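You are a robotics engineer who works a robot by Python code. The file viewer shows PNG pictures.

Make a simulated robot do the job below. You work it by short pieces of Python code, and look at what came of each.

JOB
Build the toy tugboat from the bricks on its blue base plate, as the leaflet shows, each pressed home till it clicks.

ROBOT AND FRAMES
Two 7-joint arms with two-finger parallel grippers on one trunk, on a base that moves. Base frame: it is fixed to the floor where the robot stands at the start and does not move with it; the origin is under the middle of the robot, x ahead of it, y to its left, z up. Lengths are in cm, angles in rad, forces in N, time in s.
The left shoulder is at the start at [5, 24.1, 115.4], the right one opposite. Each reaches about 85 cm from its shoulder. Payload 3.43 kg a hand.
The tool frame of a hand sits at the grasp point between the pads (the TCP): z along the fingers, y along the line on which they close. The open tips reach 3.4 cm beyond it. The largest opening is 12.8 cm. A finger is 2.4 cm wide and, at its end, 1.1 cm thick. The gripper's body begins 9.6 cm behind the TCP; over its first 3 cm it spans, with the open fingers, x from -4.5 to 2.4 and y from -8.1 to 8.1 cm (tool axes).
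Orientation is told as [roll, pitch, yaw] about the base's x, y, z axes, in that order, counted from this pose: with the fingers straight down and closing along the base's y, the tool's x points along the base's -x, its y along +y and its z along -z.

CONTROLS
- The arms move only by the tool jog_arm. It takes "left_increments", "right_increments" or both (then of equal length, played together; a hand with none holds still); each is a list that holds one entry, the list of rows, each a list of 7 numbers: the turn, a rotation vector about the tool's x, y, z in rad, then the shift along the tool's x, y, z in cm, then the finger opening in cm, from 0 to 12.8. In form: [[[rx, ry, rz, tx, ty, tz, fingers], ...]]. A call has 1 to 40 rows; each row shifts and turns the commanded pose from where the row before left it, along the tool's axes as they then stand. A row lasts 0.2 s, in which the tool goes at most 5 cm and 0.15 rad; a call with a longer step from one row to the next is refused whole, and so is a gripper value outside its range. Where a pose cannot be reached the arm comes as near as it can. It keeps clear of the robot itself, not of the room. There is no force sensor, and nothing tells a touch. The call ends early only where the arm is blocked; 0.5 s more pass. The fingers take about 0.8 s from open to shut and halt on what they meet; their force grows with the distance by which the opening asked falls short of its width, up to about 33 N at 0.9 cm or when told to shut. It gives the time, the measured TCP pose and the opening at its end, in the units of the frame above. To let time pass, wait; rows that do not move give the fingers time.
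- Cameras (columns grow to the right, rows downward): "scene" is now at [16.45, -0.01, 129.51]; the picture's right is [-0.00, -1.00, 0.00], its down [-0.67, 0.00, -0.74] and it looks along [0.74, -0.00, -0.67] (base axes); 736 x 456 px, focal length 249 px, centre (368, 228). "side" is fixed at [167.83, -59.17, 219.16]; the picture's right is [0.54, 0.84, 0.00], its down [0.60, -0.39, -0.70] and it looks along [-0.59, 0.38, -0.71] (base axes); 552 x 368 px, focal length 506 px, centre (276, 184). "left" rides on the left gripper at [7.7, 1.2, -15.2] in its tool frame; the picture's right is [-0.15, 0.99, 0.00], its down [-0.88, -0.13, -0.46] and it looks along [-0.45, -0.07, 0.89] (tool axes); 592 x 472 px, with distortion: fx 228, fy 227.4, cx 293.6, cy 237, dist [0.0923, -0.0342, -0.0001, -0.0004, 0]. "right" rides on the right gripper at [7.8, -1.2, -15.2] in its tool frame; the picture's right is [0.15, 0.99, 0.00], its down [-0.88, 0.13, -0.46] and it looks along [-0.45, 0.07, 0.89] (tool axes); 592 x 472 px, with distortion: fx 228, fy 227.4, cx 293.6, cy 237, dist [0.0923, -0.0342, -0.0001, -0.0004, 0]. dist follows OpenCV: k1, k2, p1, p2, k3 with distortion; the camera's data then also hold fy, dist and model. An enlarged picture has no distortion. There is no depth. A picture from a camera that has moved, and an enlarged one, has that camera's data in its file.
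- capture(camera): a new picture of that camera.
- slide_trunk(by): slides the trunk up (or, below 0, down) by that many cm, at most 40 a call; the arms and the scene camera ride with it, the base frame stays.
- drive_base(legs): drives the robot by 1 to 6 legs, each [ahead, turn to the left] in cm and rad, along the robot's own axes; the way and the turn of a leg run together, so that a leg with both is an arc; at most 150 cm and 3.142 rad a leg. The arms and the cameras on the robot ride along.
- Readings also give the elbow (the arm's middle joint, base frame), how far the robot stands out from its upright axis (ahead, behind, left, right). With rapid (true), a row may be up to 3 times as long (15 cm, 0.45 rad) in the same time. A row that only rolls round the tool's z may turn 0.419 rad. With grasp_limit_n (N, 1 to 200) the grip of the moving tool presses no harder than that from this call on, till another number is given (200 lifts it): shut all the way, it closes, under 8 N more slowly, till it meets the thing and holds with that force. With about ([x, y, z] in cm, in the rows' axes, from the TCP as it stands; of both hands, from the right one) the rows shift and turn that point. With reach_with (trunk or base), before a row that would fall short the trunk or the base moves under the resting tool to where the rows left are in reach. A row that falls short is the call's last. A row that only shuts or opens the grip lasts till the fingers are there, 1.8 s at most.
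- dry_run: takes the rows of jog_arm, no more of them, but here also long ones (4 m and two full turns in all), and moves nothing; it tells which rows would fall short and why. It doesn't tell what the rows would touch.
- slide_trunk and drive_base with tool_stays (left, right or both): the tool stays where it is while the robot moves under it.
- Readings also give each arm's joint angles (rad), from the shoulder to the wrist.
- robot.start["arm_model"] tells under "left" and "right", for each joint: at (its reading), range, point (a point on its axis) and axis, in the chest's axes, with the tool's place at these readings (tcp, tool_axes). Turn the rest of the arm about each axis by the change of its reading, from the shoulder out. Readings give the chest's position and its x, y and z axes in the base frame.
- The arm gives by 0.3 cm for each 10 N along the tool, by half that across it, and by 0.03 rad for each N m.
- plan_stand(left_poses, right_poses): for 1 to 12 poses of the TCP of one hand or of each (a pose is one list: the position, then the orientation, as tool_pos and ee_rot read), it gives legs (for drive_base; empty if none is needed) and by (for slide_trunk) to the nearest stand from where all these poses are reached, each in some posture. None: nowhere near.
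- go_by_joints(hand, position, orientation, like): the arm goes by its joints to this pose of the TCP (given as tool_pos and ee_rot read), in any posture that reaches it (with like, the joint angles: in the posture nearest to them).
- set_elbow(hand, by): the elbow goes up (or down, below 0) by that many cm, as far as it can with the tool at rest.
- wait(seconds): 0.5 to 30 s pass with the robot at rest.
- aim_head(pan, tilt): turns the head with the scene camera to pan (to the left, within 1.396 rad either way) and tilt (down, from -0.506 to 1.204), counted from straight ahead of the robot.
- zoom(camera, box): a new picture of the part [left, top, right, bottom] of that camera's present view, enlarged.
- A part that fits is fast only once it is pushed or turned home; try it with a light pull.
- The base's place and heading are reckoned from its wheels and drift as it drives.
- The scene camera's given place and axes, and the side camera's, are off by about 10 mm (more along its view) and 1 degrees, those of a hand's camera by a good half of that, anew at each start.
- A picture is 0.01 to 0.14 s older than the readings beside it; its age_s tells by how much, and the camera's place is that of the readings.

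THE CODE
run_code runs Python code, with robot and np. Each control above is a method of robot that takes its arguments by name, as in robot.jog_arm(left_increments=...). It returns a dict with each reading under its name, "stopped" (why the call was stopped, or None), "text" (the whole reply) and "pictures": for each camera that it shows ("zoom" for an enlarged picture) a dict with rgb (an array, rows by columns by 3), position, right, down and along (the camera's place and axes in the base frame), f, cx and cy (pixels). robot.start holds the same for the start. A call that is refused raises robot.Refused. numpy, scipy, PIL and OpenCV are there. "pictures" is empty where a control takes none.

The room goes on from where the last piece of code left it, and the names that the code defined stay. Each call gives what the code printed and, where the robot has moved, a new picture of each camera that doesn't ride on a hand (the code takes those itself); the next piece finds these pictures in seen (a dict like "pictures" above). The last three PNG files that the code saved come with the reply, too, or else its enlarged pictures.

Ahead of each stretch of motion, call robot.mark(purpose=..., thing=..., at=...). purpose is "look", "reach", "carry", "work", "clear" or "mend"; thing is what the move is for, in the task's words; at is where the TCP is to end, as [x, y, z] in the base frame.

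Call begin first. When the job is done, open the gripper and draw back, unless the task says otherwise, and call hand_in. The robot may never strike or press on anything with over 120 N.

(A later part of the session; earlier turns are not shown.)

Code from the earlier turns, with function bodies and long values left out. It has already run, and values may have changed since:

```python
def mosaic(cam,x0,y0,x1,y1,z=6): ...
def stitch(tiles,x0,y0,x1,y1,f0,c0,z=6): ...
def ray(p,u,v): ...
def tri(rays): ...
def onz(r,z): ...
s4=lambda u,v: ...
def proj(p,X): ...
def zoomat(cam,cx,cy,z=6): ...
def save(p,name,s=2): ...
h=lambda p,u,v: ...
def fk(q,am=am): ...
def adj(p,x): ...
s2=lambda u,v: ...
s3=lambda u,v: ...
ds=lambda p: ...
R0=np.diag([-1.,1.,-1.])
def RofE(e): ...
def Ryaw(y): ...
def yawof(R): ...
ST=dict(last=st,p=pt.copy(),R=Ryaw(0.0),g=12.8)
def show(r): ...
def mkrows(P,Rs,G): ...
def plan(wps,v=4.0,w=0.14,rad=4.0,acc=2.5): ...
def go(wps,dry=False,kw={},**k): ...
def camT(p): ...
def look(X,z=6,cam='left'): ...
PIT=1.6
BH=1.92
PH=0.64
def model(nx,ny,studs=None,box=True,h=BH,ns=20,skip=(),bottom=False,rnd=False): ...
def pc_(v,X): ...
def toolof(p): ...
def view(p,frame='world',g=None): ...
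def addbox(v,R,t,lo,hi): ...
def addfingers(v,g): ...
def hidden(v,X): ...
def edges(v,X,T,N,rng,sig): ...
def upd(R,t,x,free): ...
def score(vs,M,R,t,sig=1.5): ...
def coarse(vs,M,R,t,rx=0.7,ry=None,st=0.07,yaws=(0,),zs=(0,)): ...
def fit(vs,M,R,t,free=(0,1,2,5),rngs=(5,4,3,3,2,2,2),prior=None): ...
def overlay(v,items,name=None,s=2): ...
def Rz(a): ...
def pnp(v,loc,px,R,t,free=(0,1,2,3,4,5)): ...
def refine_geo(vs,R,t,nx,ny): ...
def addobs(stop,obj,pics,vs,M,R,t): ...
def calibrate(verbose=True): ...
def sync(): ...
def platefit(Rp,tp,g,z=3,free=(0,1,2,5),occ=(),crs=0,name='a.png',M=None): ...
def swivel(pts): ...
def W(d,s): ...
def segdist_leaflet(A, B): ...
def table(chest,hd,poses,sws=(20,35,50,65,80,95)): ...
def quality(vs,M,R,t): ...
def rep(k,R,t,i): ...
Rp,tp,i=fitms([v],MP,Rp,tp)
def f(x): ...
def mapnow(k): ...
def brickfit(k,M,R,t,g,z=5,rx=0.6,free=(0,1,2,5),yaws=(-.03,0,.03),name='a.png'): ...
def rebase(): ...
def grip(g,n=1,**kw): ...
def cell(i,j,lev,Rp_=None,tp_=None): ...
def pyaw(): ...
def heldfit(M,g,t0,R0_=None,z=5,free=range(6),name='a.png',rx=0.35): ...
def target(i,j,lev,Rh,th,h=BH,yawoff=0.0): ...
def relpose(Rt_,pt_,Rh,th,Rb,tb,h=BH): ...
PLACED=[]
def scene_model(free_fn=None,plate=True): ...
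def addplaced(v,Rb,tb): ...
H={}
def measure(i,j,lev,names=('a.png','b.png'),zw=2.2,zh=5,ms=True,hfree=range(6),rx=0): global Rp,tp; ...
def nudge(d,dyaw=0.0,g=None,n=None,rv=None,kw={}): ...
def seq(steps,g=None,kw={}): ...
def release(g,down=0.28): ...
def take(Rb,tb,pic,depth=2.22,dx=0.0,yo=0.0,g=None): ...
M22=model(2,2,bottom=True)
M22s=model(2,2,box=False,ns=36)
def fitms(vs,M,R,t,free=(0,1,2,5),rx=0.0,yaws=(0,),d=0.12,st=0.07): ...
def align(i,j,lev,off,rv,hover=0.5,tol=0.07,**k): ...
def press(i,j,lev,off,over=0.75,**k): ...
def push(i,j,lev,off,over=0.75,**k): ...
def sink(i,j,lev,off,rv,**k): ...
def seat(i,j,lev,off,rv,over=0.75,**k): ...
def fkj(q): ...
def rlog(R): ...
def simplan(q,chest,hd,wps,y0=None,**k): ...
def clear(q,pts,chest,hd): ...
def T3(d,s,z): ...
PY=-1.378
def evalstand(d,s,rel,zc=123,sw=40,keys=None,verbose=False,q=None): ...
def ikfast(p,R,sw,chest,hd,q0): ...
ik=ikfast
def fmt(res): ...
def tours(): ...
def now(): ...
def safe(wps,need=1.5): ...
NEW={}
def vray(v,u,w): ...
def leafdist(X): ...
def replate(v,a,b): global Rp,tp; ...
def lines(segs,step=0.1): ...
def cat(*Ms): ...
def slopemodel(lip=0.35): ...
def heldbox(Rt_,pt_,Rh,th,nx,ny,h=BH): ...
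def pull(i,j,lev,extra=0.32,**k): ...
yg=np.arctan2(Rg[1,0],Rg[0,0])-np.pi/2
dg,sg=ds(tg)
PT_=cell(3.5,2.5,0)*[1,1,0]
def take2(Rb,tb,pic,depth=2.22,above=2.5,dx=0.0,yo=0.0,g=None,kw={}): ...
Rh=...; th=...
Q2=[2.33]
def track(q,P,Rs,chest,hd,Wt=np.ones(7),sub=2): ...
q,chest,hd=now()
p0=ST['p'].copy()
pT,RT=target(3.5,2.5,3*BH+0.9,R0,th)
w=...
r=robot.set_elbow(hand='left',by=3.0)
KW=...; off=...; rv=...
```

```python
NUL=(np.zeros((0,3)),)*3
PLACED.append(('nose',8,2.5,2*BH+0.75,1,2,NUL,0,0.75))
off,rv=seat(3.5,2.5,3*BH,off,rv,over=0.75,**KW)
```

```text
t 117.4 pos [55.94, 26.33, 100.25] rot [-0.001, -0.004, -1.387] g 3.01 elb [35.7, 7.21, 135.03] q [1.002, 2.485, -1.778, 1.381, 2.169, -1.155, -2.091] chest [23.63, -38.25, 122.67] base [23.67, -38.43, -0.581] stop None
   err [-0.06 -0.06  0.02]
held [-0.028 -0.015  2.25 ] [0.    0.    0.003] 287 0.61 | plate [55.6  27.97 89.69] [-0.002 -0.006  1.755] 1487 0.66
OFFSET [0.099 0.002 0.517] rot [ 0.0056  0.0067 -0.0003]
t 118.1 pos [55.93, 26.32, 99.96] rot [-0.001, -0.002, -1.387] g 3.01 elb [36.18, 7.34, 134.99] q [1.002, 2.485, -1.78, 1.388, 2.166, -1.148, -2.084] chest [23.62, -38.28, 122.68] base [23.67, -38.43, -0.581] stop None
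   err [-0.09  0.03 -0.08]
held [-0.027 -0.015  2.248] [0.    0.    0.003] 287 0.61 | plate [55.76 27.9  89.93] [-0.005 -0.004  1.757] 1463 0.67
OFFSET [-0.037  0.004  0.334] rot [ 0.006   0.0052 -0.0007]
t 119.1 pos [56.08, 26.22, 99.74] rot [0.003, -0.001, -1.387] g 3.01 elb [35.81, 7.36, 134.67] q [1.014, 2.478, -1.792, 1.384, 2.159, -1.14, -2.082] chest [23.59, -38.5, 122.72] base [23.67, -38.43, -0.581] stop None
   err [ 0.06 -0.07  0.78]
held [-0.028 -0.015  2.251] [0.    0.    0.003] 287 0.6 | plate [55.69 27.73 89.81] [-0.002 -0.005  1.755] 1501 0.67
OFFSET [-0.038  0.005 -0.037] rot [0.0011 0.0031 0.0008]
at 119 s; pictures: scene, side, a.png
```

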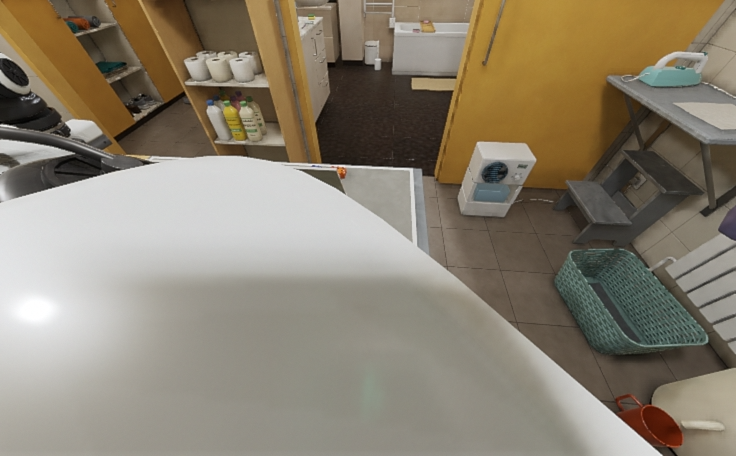

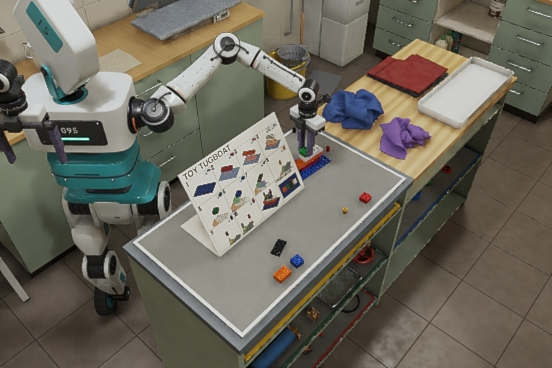

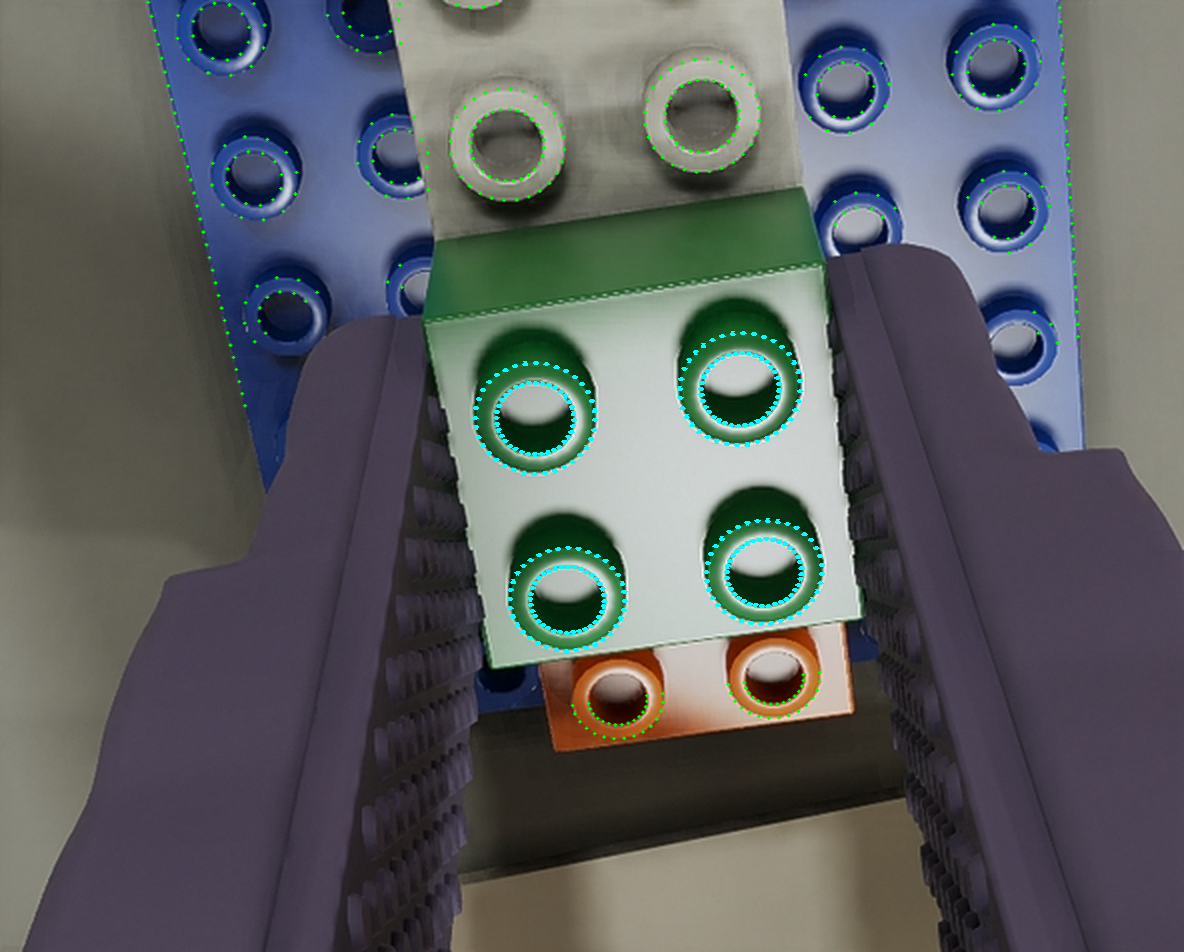

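```python
def pull(i,j,lev,extra=0.32,**k):
    global tp,Rp
    dz=ST['last']['left_tool_pos'][2]-ST['p'][2];z0=tp[2];o0=H['off'].copy();t0=ST['last']['left_tool_pos'][2]
    Ra_,pa_=toolof(H['views'][0]);rel=(Ra_.T@H['Rb'],Ra_.T@(H['tb']-pa_))
    seq([[0,0,dz*0.6],[0,0,dz*0.4+0.05],[0,0,extra]])
    Rb_,pb_=toolof(robot.capture(camera='left')['pictures']['left']);tp=pb_+Rb_@rel[1];Rp=Rb_@rel[0]
    off,rv=measure(i,j,lev,names=('a.png',None),**k);qq=quality(H['vs'],scene_model(),H['Rb'],H['tb'])
    ok=abs(off[2]-o0[2])<0.07 and abs(off[2])<0.15 and qq>0.55
    print('tool rose',round(ST['last']['left_tool_pos'][2]-t0,2),'plate rose',round(tp[2]-z0,2),'HOLDS' if ok else 'CHECK');H['z0']=z0;return ok
if pull(3.5,2.5,3*BH,**KW):
    release(4.8,0.33);tp[2]=89.78
    PLACED.append(('green',3.5,2.5,4*BH,2,2,M22s,0,BH))
def robust(path,dsws=(-5,0,5,10),q=None,y0=None):
    q0,chest,hd=now();q=q0 if q is None else q;p,R,pts,_=fkj(q);sw=swivel(pts)
    for d in dsws:
        qq,e,_=ik(Rz(hd)@p+chest,Rz(hd)@R,sw+np.radians(d),chest,hd,q)
        o=simplan(qq,chest,hd,[(a[0],a[1]) for a in path],y0=ST['yaw'] if y0 is None else y0);C=np.array([clear(a,b,chest,hd) for a,b,_ in o])
        print('  dsw',d,'err %.1f'%max(x[2] for x in o),C.min(0).round(1),'end sw %.0f'%np.degrees(swivel(fkj(o[-1][0])[2])),'min q2 %.2f'%min(x[0][1] for x in o))
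Rb_,tb_=NEW['blue'];yb=np.arctan2(Rb_[1,0],Rb_[0,0]);Rk_,tk_=NEW['blkpl'];yk=np.arctan2(Rk_[1,0],Rk_[0,0])
p0=ST['p'].copy();PB=cell(5.5,2.5,0)*[1,1,0]
for hz in (105,108):
    print('blue',hz);robust([(p0*[1,1,0]+[0,0,104],PY),(T3(36,-24,hz),PY),([*tb_[:2],101],yb),([*tb_[:2],93.2],yb),([*tb_[:2],101],yb),(T3(36,-22,hz),PY),(PB+[0,0,104],PY),(PB+[0,0,100],PY)])
    for y in (yk-np.pi/2,yk+np.pi/2):
        print('black',hz,y);robust([(p0*[1,1,0]+[0,0,104],PY),(T3(36,-24,hz),PY),([*tk_[:2],101],y),([*tk_[:2],92.6],y),([*tk_[:2],101],y),(T3(36,-22,hz),PY),(PB+[0,0,104],PY),(PB+[0,0,101],PY)])
```

```text
t 120.1 pos [56.09, 26.25, 99.94] rot [0.0, -0.005, -1.389] g 3.01 elb [35.54, 7.26, 134.63] q [1.009, 2.484, -1.78, 1.386, 2.161, -1.152, -2.082] chest [23.73, -38.18, 122.66] base [23.68, -38.43, -0.581] stop None
   err [ 0.07 -0.04 -0.17]
held [-0.026 -0.015  2.247] [0.    0.    0.003] 287 0.6 | plate [55.82 27.74 89.98] [ 0.001 -0.002  1.757] 1487 0.68
OFFSET [-0.039  0.005 -0.032] rot [0.0018 0.0034 0.0007]
tool rose 0.2 plate rose 0.17 HOLDS
t 120.9 pos [56.15, 26.23, 99.75] rot [0.0, -0.005, -1.389] g 4.83 elb [35.55, 7.29, 134.79] q [1.014, 2.482, -1.785, 1.384, 2.159, -1.148, -2.082] chest [23.74, -38.18, 122.67] base [23.67, -38.43, -0.581] stop None
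blue 105
  dsw -5 err 0.0 [4.4 4.9 8.7 4.3] end sw 47 min q2 1.70
  dsw 0 err 0.0 [-2.6 -0.2  8.7  4.3] end sw 47 min q2 1.37
  dsw 5 err 0.0 [-1.   0.9  8.7  4.3] end sw 52 min q2 1.44
  dsw 10 err 0.0 [-0.4  1.3  8.7  4.3] end sw 58 min q2 1.46
black 105 -2.5493816150220807
  dsw -5 err 0.0 [6.7 6.7 8.7 4.3] end sw 45 min q2 1.83
  dsw 0 err 0.0 [6.  5.7 8.7 4.3] end sw 50 min q2 1.81
  dsw 5 err 0.0 [5.4 4.9 8.7 4.3] end sw 55 min q2 1.79
  dsw 10 err 0.0 [4.8 4.1 8.7 4.3] end sw 60 min q2 1.78
black 105 0.5922110385677122
  dsw -5 err 0.0 [10.3  7.9  8.7  4.3] end sw 45 min q2 2.06
  dsw 0 err 0.0 [10.1  7.7  8.7  4.3] end sw 50 min q2 2.06
  dsw 5 err 0.0 [9.7 7.4 8.7 4.3] end sw 55 min q2 2.03
  dsw 10 err 0.0 [8.3 7.2 8.7 4.3] end sw 60 min q2 1.91
blue 108
  dsw -5 err 0.0 [5.6 7.9 8.7 4.3] end sw 47 min q2 1.83
  dsw 0 err 0.0 [2.6 3.  8.7 4.3] end sw 54 min q2 1.62
  dsw 5 err 0.0 [-2.1  0.1  8.7  4.3] end sw 52 min q2 1.39
  dsw 10 err 0.0 [-0.9  1.   8.7  4.3] end sw 58 min q2 1.45
black 108 -2.5493816150220807
  dsw -5 err 0.0 [7.  7.3 8.7 4.3] end sw 45 min q2 1.85
  dsw 0 err 0.0 [6.3 6.2 8.7 4.3] end sw 50 min q2 1.82
  dsw 5 err 0.0 [5.7 5.3 8.7 4.3] end sw 55 min q2 1.80
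  dsw 10 err 0.0 [5.1 4.5 8.7 4.3] end sw 60 min q2 1.79
black 108 0.5922110385677122
  dsw -5 err 0.0 [10.9  7.9  8.7  4.3] end sw 47 min q2 2.08
  dsw 0 err 0.0 [10.7  7.7  8.7  4.3] end sw 50 min q2 2.07
  dsw 5 err 0.0 [10.4  7.4  8.7  4.3] end sw 55 min q2 2.07
  dsw 10 err 0.0 [9.3 7.2 8.7 4.3] end sw 60 min q2 1.97
at 121 s; pictures: scene, side, a.png
```

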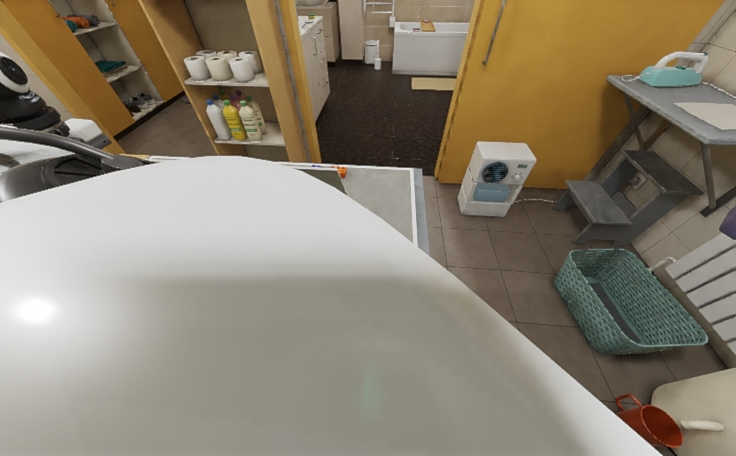

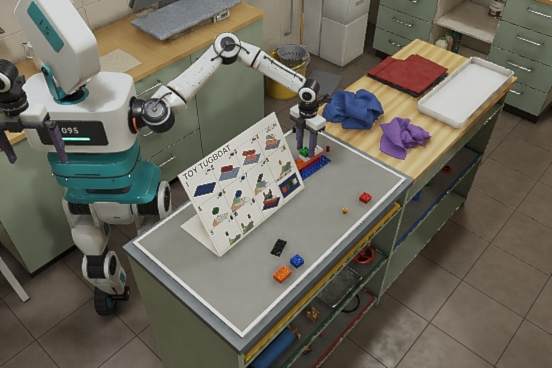

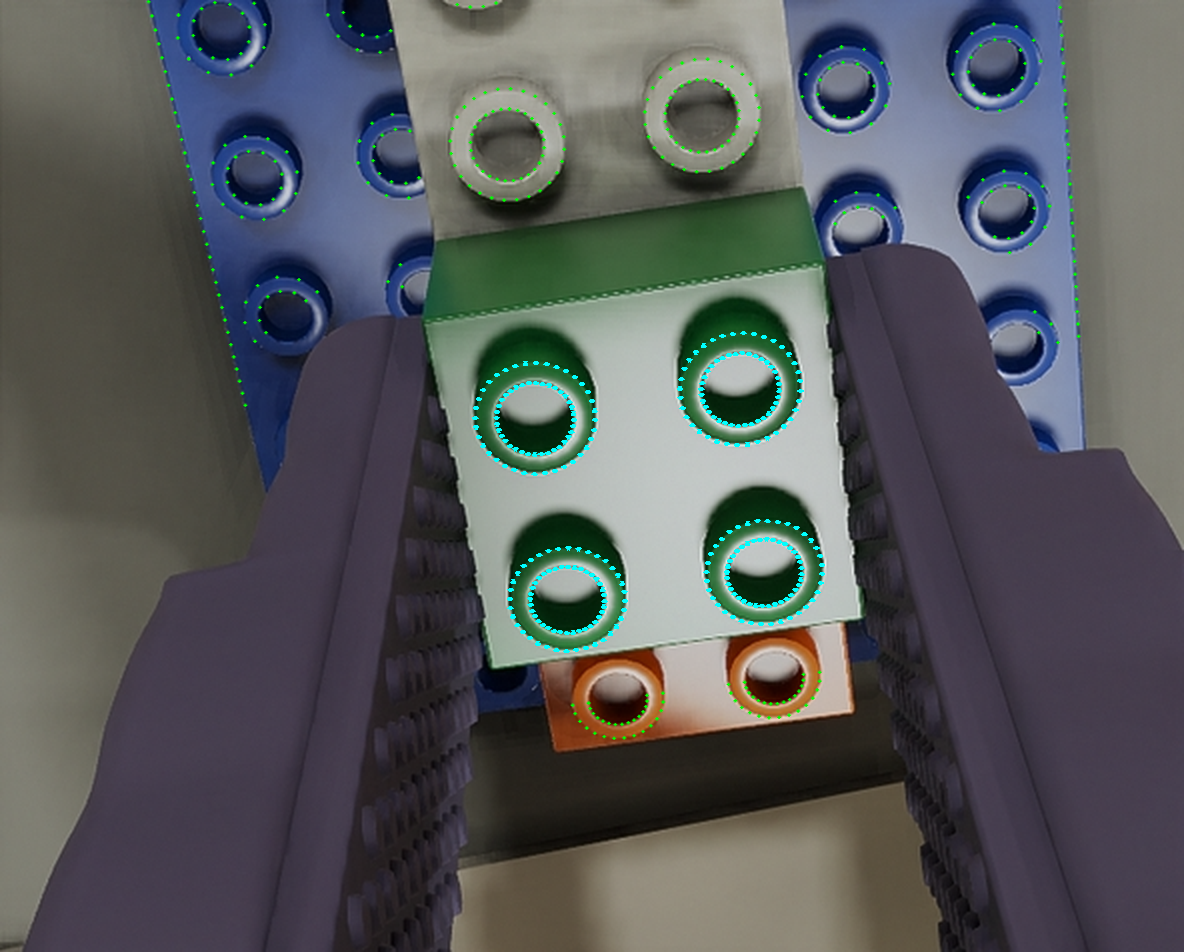

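```python
yb2=yb+np.pi/2
for hz in (105,108):
    print('blue',hz);robust([(p0*[1,1,0]+[0,0,104],PY),(T3(36,-24,hz),PY),([*tb_[:2],101],yb2),([*tb_[:2],93.2],yb2),([*tb_[:2],101],yb2),(T3(36,-22,hz),PY),(PB+[0,0,104],PY),(PB+[0,0,100],PY)])
Ro,to=NEW['or23'];C=np.array([[a*2.4,b*1.6,0] for a in (-1,1) for b in np.linspace(-1,1,20)])@Ro.T+to;Cl=(C-tb_)@Rz(yb2);print(abs(Cl[abs(Cl[:,0])<1.4,1]).min())
# black plate's fingers against its neighbours
C=np.array([[a*1.6,b*1.6,0] for a in (-1,1) for b in (-1,1)])@Rb_.T+tb_;print(((C-tk_)@Rk_).round(1))
C=np.array([[a*2.4,b*1.6,0] for a in (-1,1) for b in (-1,1)])@Ro.T+to;print(((C-tk_)@Rk_).round(1))
```

```text
blue 105
  dsw -5 err 0.0 [7.2 7.9 8.6 4.3] end sw 45 min q2 1.99
  dsw 0 err 0.0 [6.  7.7 8.6 4.3] end sw 50 min q2 1.88
  dsw 5 err 0.0 [3.1 3.7 8.6 4.3] end sw 56 min q2 1.64
  dsw 10 err 0.0 [-1.6  0.5  8.6  4.3] end sw 58 min q2 1.42
blue 108
  dsw -5 err 0.0 [7.8 7.9 8.7 4.3] end sw 45 min q2 2.05
  dsw 0 err 0.0 [7.  7.7 8.7 4.3] end sw 50 min q2 1.96
  dsw 5 err 0.0 [5.7 7.4 8.7 4.3] end sw 56 min q2 1.84
  dsw 10 err 0.0 [3.7 4.2 8.7 4.3] end sw 60 min q2 1.67
4.315509265457036
[[1.  6.8 1.3]
 [2.4 9.7 1.3]
 [3.9 5.4 1.3]
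 [5.3 8.3 1.3]]
[[ 6.8  4.6  1.3]
 [ 7.9  7.6  1.3]
 [11.3  2.9  1.3]
 [12.4  5.9  1.3]]
at 121 s; pictures: none, as the robot has not moved
```

```python
robot.mark(purpose='reach',thing='blue 2x2 brick',at=[float(tb_[0]),float(tb_[1]),93.2])
w=[(p0*[1,1,0]+[0,0,104.5],ST['yaw'],4.4),(T3(36,-24,108),ST['yaw'],4.4),([*tb_[:2],101],yb2,4.4),([*tb_[:2],95.9],yb2,4.4)]
if safe(w,3) and go(w,rad=5):
    Rb2,tb2,pb2,vb2=brickfit('blue',M22,Rz(yb2),tb_,4.4,z=4,name='b.png')
    q,chest,hd=now();print(np.degrees(swivel(fkj(q)[2])))
    robust([([*tb_[:2],93.2],yb2),([*tb_[:2],101],yb2),(T3(36,-22,108),PY),(PB+[0,0,104],PY),(PB+[0,0,100],PY)])
```

```text
sim: reach err 0.0 clear [7.1 7.6 8.6 4.3] q [-0.57  1.96 -0.13  1.12  2.25 -1.13  0.2 ] elbow [ 63.6  -1.1 131.3] sw 45
t 125.0 pos [91.15, -1.39, 95.96] rot [-0.002, 0.003, 0.135] g 4.43 elb [63.75, -1.17, 131.81] q [-0.567, 1.972, -0.147, 1.122, 2.267, -1.117, 0.192] chest [23.74, -38.19, 122.68] base [23.67, -38.43, -0.581] stop None
   err [-0.14 -0.06  0.06] rows 19
blue [91.281 -1.365 90.966] [0.     0.     0.1359] n 260 med 0.25 q 0.72
43.68112066703595
  dsw -5 err 0.0 [ 7.2  7.8 10.2  6.9] end sw 47 min q2 2.01
  dsw 0 err 0.0 [ 6.9  7.7 10.2  6.9] end sw 50 min q2 1.96
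  dsw 5 err 0.0 [ 6.4  7.6 10.2  6.9] end sw 52 min q2 1.92
  dsw 10 err 0.0 [ 5.8  7.5 10.2  6.9] end sw 54 min q2 1.88
at 125 s; pictures: scene, side, b.png
```

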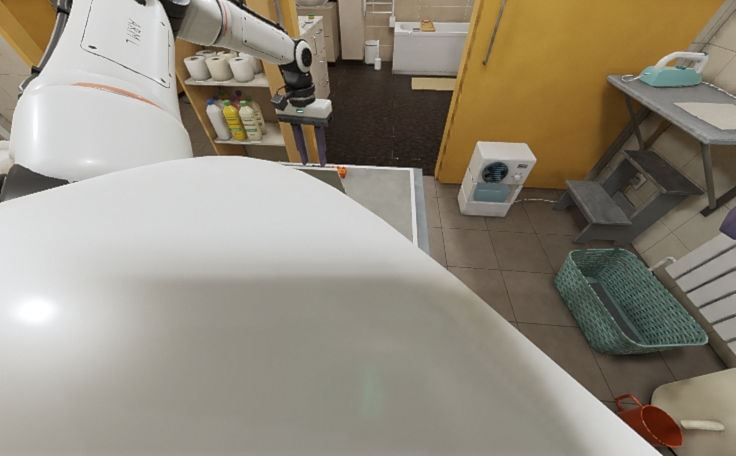

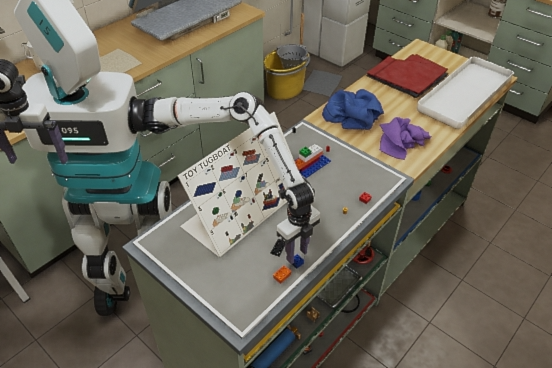

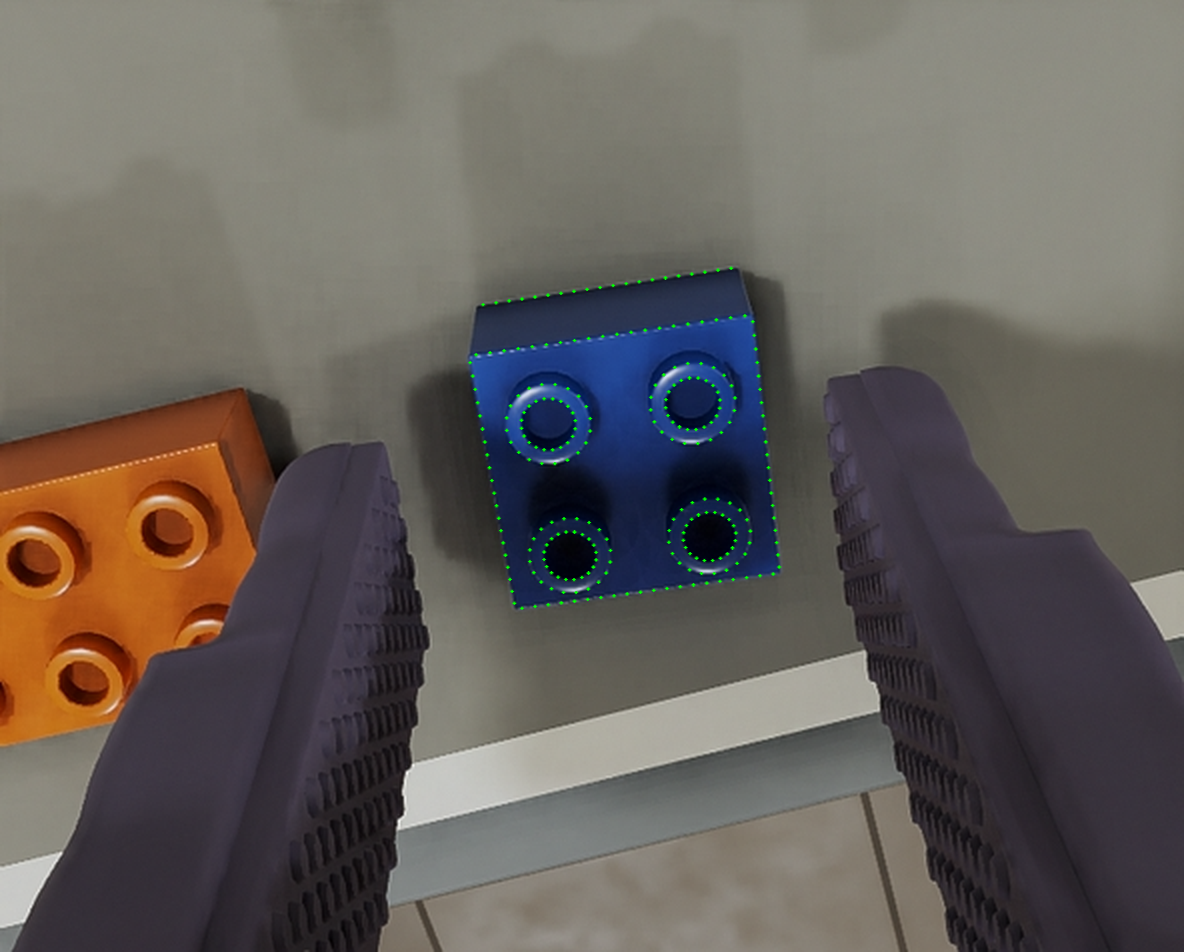

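```python
take(Rb2,tb2,pb2)
Rh,th,ph,vh=heldfit(M22s,3.2,[0,0,2.2],z=6,name=None,free=(0,1,2,5))
H.clear();H.update(name='blue 2x2 brick',M=M22s,R=Rh,t=th,nx=2,ny=2,h=BH,yo=0)
pT,RT=target(5.5+0.45/PIT,2.5,3*BH+0.9,R0,th)
robot.mark(purpose='carry',thing=H['name'],at=list(map(float,target(5.5,2.5,3*BH,R0,th)[0])))
p0=ST['p'].copy()
w=[(p0*[1,1,0]+[0,0,101],ST['yaw'],0),(T3(36,-22,108),pyaw(),0),(pT*[1,1,0]+[0,0,104.5]+Rp@[0.6,0,0],pyaw(),0),(pT,pyaw(),0)]
if safe(w,3) and go(w,rad=5):
    off,rv=measure(5.5,2.5,3*BH,**KW)
```

```text
t 127.1 pos [91.29, -1.38, 93.06] rot [-0.002, 0.003, 0.135] g 3.06 elb [64.66, -1.57, 130.01] q [-0.705, 1.948, -0.058, 1.089, 2.276, -1.07, 0.178] chest [23.74, -38.18, 122.68] base [23.67, -38.43, -0.581] stop None
held [ 0.213 -0.023  2.112] rot [0.     0.     0.0162] 287 0.5 0.51
sim: reach err 0.0 clear [ 6.6  8.1 10.6  7.2] q [ 1.05  2.44 -1.8   1.22  2.18 -1.21 -2.18] elbow [ 36.8   8.  133.5] sw 50
t 131.5 pos [55.56, 29.43, 100.4] rot [-0.003, -0.002, -1.387] g 3.06 elb [36.79, 8.0, 133.73] q [1.052, 2.431, -1.799, 1.213, 2.173, -1.216, -2.178] chest [23.64, -38.21, 122.8] base [23.67, -38.43, -0.581] stop None
   err [ 0.06 -0.12 -0.07] rows 20
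held [ 0.223 -0.019  2.086] [0.    0.    0.015] 288 0.6 | plate [55.93 27.87 89.74] [-0.005 -0.004  1.755] 1830 0.64
OFFSET [ 0.265 -0.084  0.825] rot [0.0057 0.0027 0.0146]
at 132 s; pictures: scene, side, a.png, b.png
```

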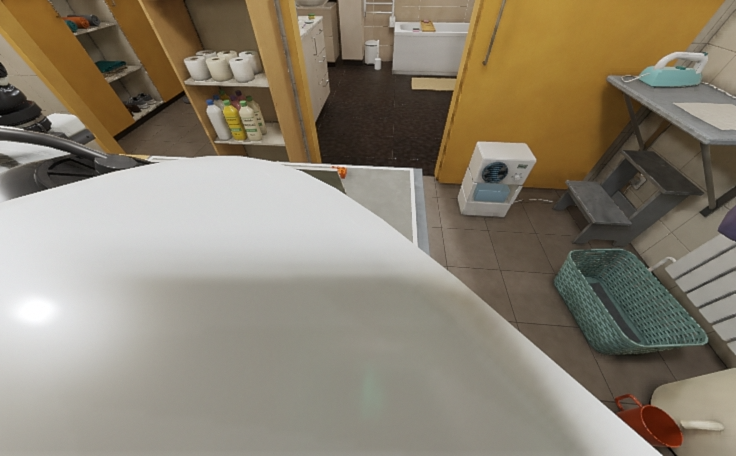

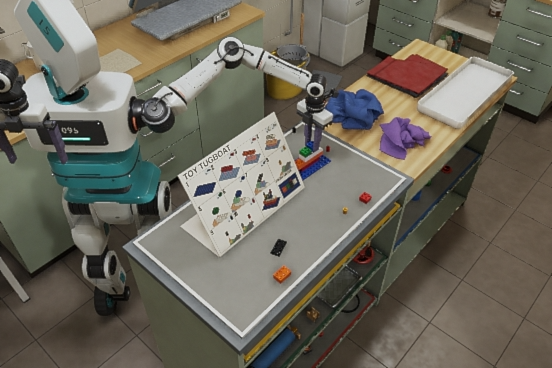

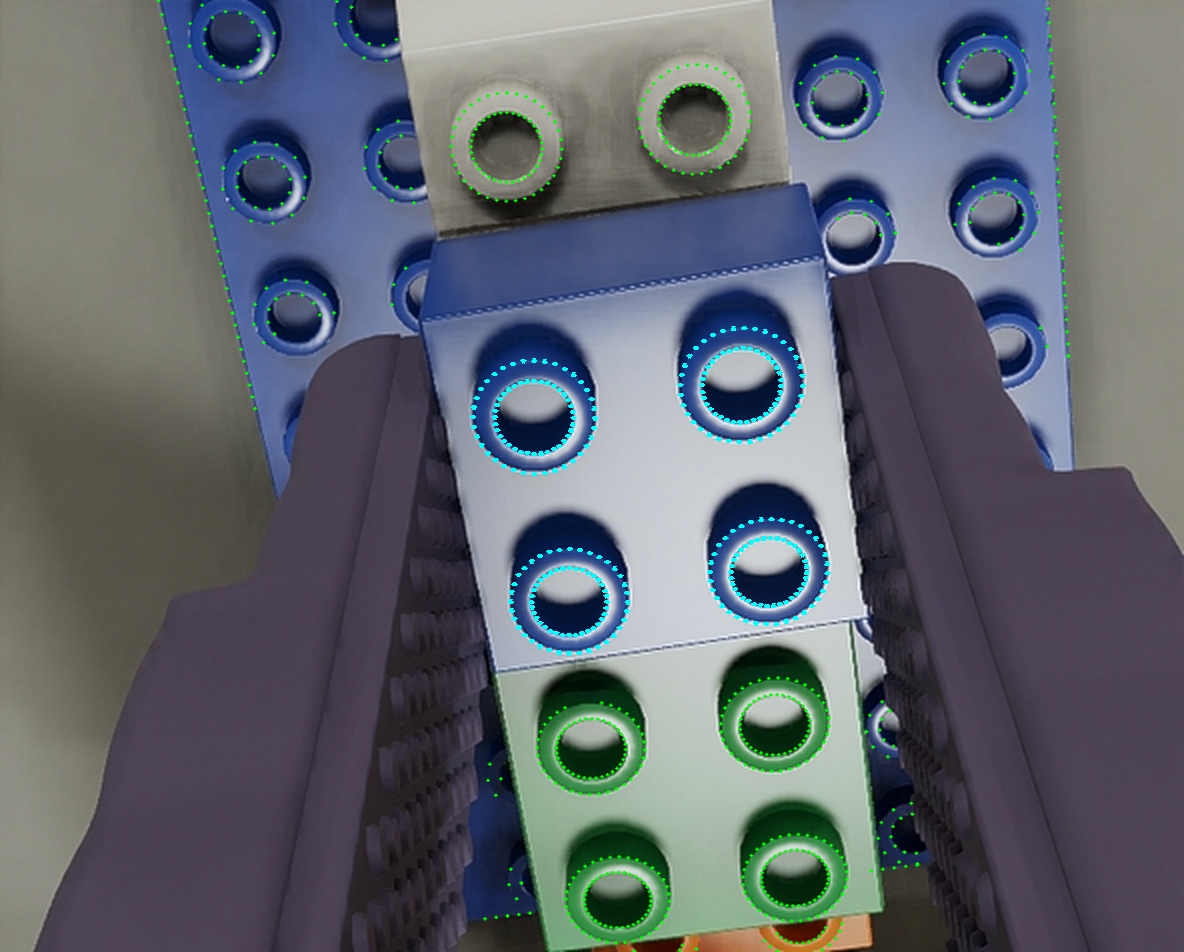

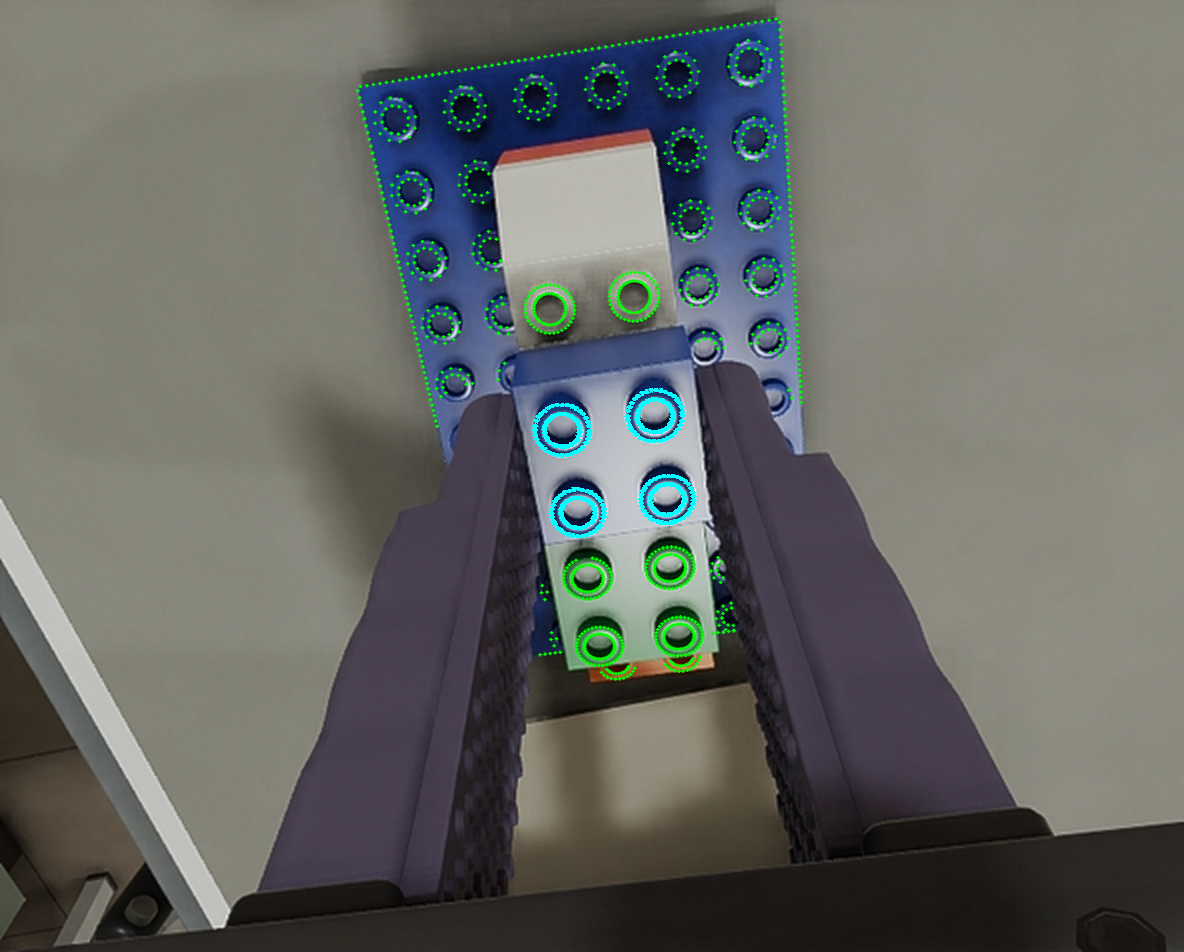

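```python
BIAS=np.array([-0.02,0,0])
off,rv=seat(5.5,2.5,3*BH,off,rv,over=0.75,**KW)
```

```text
t 132.1 pos [55.62, 29.09, 100.09] rot [-0.003, -0.001, -1.402] g 3.06 elb [36.68, 7.84, 133.29] q [1.056, 2.436, -1.803, 1.234, 2.164, -1.206, -2.183] chest [23.66, -38.21, 122.8] base [23.67, -38.43, -0.581] stop None
   err [ 0.15 -0.17 -0.06]
held [ 0.219 -0.02   2.095] [0.    0.    0.015] 288 0.62 | plate [55.88 27.99 89.73] [-0.004 -0.002  1.756] 1867 0.65
OFFSET [-0.026 -0.     0.48 ] rot [ 0.0057  0.0016 -0.0024]
t 132.9 pos [55.42, 29.23, 99.93] rot [-0.003, -0.003, -1.402] g 3.06 elb [36.34, 7.84, 133.43] q [1.059, 2.436, -1.806, 1.232, 2.164, -1.204, -2.183] chest [23.66, -38.21, 122.8] base [23.67, -38.43, -0.581] stop None
   err [-0.05 -0.03 -0.07]
held [ 0.219 -0.02   2.095] [0.    0.    0.014] 288 0.62 | plate [55.78 27.86 89.74] [-0.004 -0.003  1.757] 1903 0.63
OFFSET [-0.035  0.02   0.361] rot [ 0.0059  0.0025 -0.0035]
t 133.9 pos [55.35, 29.24, 99.63] rot [0.004, 0.001, -1.4] g 3.06 elb [36.79, 8.09, 133.01] q [1.075, 2.429, -1.819, 1.227, 2.157, -1.194, -2.183] chest [23.62, -38.47, 122.88] base [23.67, -38.43, -0.581] stop None
   err [-0.12 -0.02  0.75]
held [ 0.224 -0.019  2.084] [0.    0.    0.014] 288 0.62 | plate [55.76 27.89 89.74] [-0.004 -0.001  1.756] 1828 0.66
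OFFSET [-0.014  0.012 -0.004] rot [ 0.0009 -0.0011 -0.0008]
at 134 s; pictures: scene, side, a.png
```

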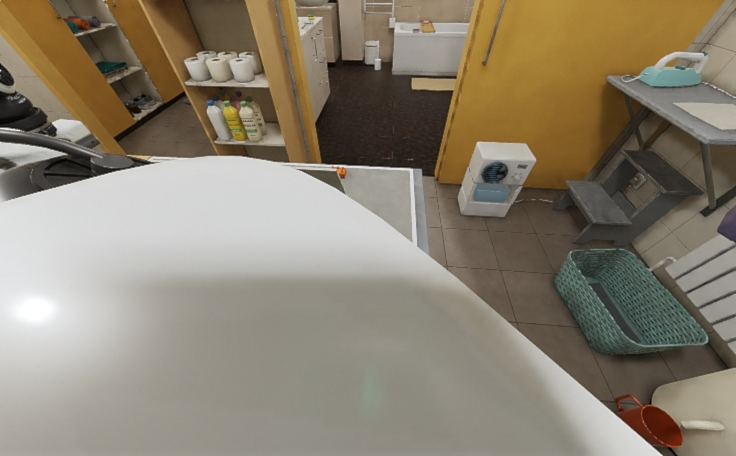

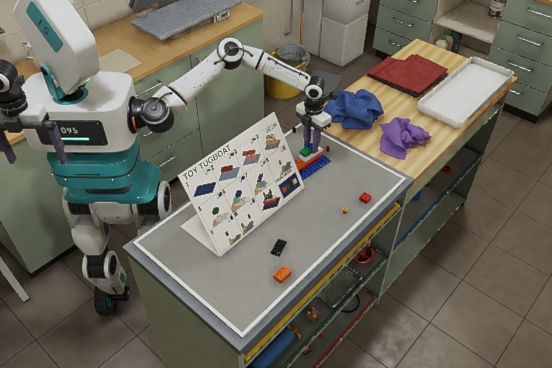

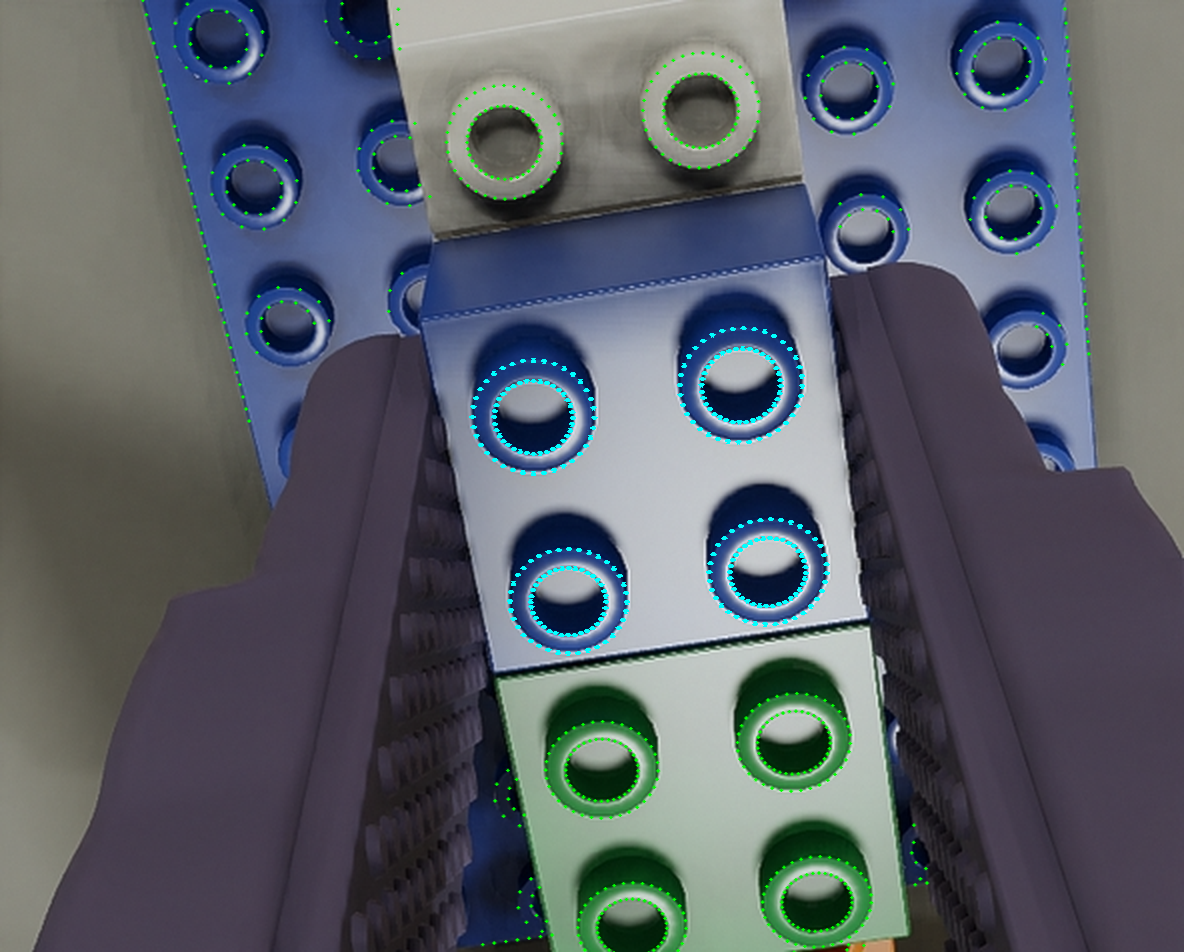

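```python
MK=model(2,4,bottom=True,h=PH);MKs=model(2,4,box=False,ns=28)
if pull(5.5,2.5,3*BH,**KW):
    release(4.8,0.33);tp[2]=89.76
    PLACED.append(('blue',5.5,2.5,4*BH,2,2,M22s,0,BH))
    yk2=yk+np.pi/2;p0=ST['p'].copy()
    robot.mark(purpose='reach',thing='black 2x4 plate',at=[float(tk_[0]),float(tk_[1]),92.6])
    w=[(p0*[1,1,0]+[0,0,104.5],ST['yaw'],4.8),(T3(36,-24,107),ST['yaw']+0.3,8.0),([*tk_[:2],100],yk2,8.0),([*tk_[:2],94.6],yk2,8.0)]
    robust(w+[([*tk_[:2],92.6],yk2),([*tk_[:2],100],yk2),(T3(36,-22,107),PY),(PB+[0,0,105],PY),(PB+[0,0,101],PY)],dsws=(0,8))
    if safe(w,3) and go(w,rad=5):
        Rk2,tk2,pk2,vk2=brickfit('black',MK,Rz(yk2),tk_,8.0,z=3.6,name='b.png')
```

```text
t 134.9 pos [55.54, 29.25, 99.91] rot [-0.002, 0.0, -1.406] g 3.06 elb [36.47, 8.17, 132.94] q [1.065, 2.436, -1.803, 1.232, 2.157, -1.208, -2.182] chest [23.63, -38.27, 122.7] base [23.67, -38.43, -0.581] stop None
   err [ 0.07 -0.01 -0.09]
held [ 0.222 -0.019  2.088] [0.    0.    0.013] 288 0.61 | plate [55.86 28.   90.21] [-0.    -0.     1.753] 1835 0.66
OFFSET [-0.017  0.012 -0.006] rot [ 0.0024 -0.     -0.0017]
tool rose 0.28 plate rose 0.47 HOLDS
t 135.9 pos [55.51, 29.2, 99.56] rot [-0.002, 0.0, -1.406] g 4.76 elb [36.58, 8.23, 133.1] q [1.07, 2.433, -1.81, 1.232, 2.154, -1.203, -2.18] chest [23.64, -38.26, 122.71] base [23.67, -38.43, -0.581] stop None
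  dsw 0 err 0.0 [10.4  8.2 10.5  7. ] end sw 51 min q2 2.06
  dsw 8 err 0.0 [ 8.7  7.8 10.5  7. ] end sw 59 min q2 1.94
sim: reach err 0.0 clear [10.8  8.2 10.5  6.9] q [-0.25  2.15 -0.64  1.57  2.39 -0.82  0.71] elbow [ 60.4  -1.7 137.7] sw 30
t 140.4 pos [83.32, -3.06, 94.72] rot [-0.001, 0.001, 0.592] g 7.96 elb [60.18, -1.14, 137.3] q [-0.23, 2.133, -0.641, 1.573, 2.351, -0.827, 0.731] chest [23.66, -38.27, 122.69] base [23.67, -38.43, -0.581] stop None
   err [ 0.06 -0.15  0.12] rows 20
black [83.382 -3.137 89.704] [0.     0.     0.5893] n 480 med 0.25 q 0.74
at 140 s; pictures: scene, side, a.png, b.png
```

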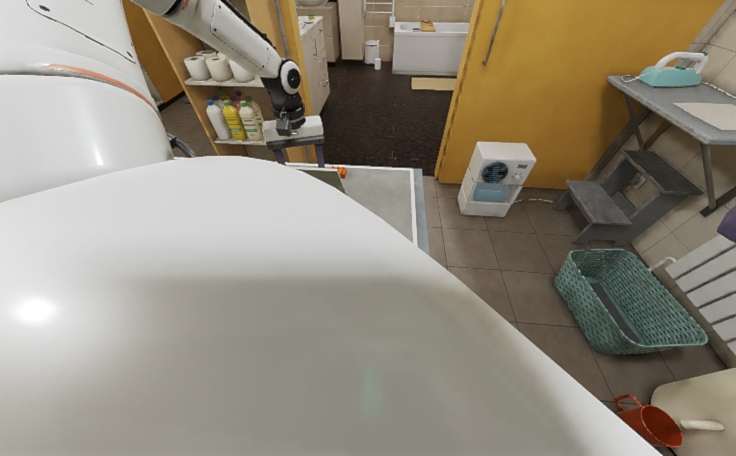

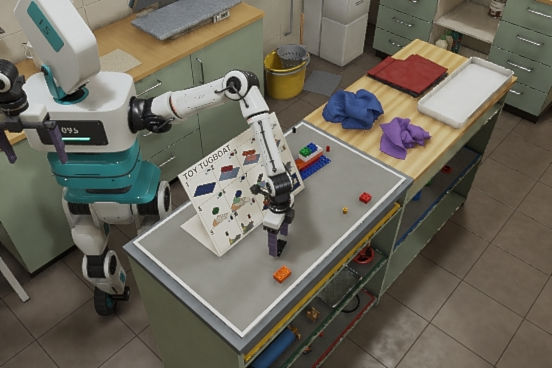

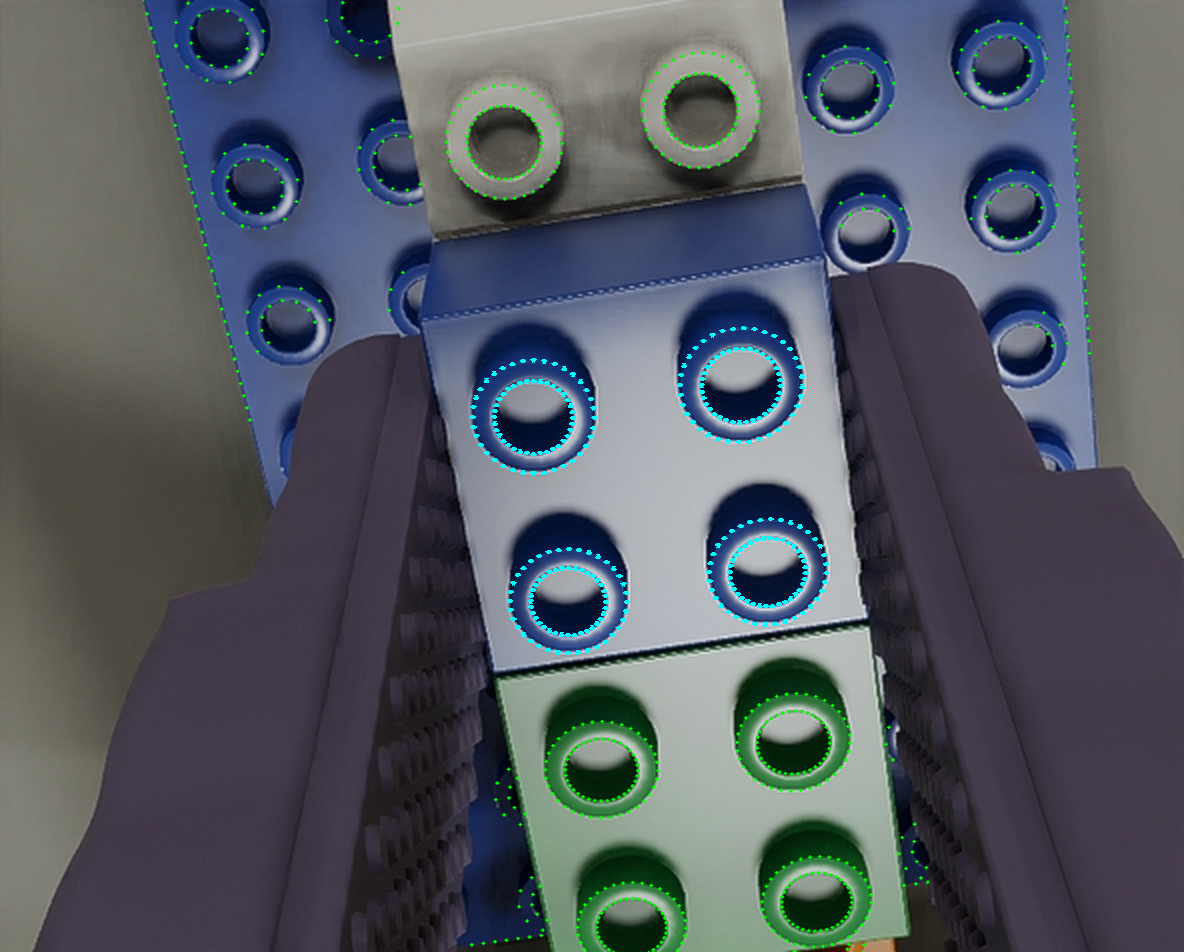

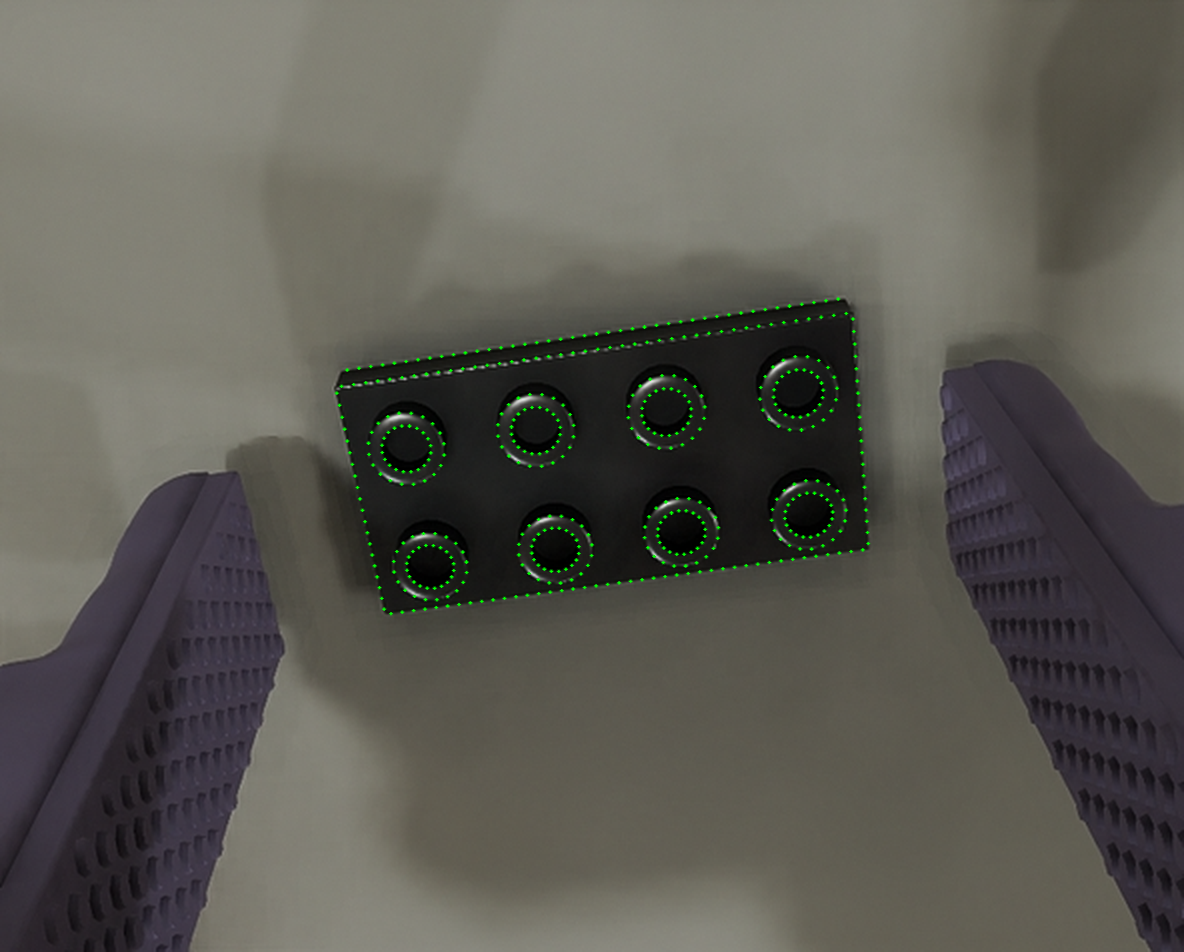

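```python
take(Rk2,tk2,pk2,depth=2.86)
Rh,th,ph,vh=heldfit(MK,6.4,[0,0,2.86],z=4.2,name='b.png')
```

```text
t 142.5 pos [83.18, -2.79, 92.59] rot [-0.002, 0.002, 0.592] g 6.29 elb [60.88, -1.24, 136.12] q [-0.274, 2.089, -0.618, 1.555, 2.32, -0.798, 0.744] chest [23.67, -38.26, 122.69] base [23.67, -38.43, -0.581] stop None
held [ 0.05  -0.012  2.885] rot [ 0.0048 -0.0062  0.0013] 479 0.25 0.7
at 143 s; pictures: scene, side, b.png
```

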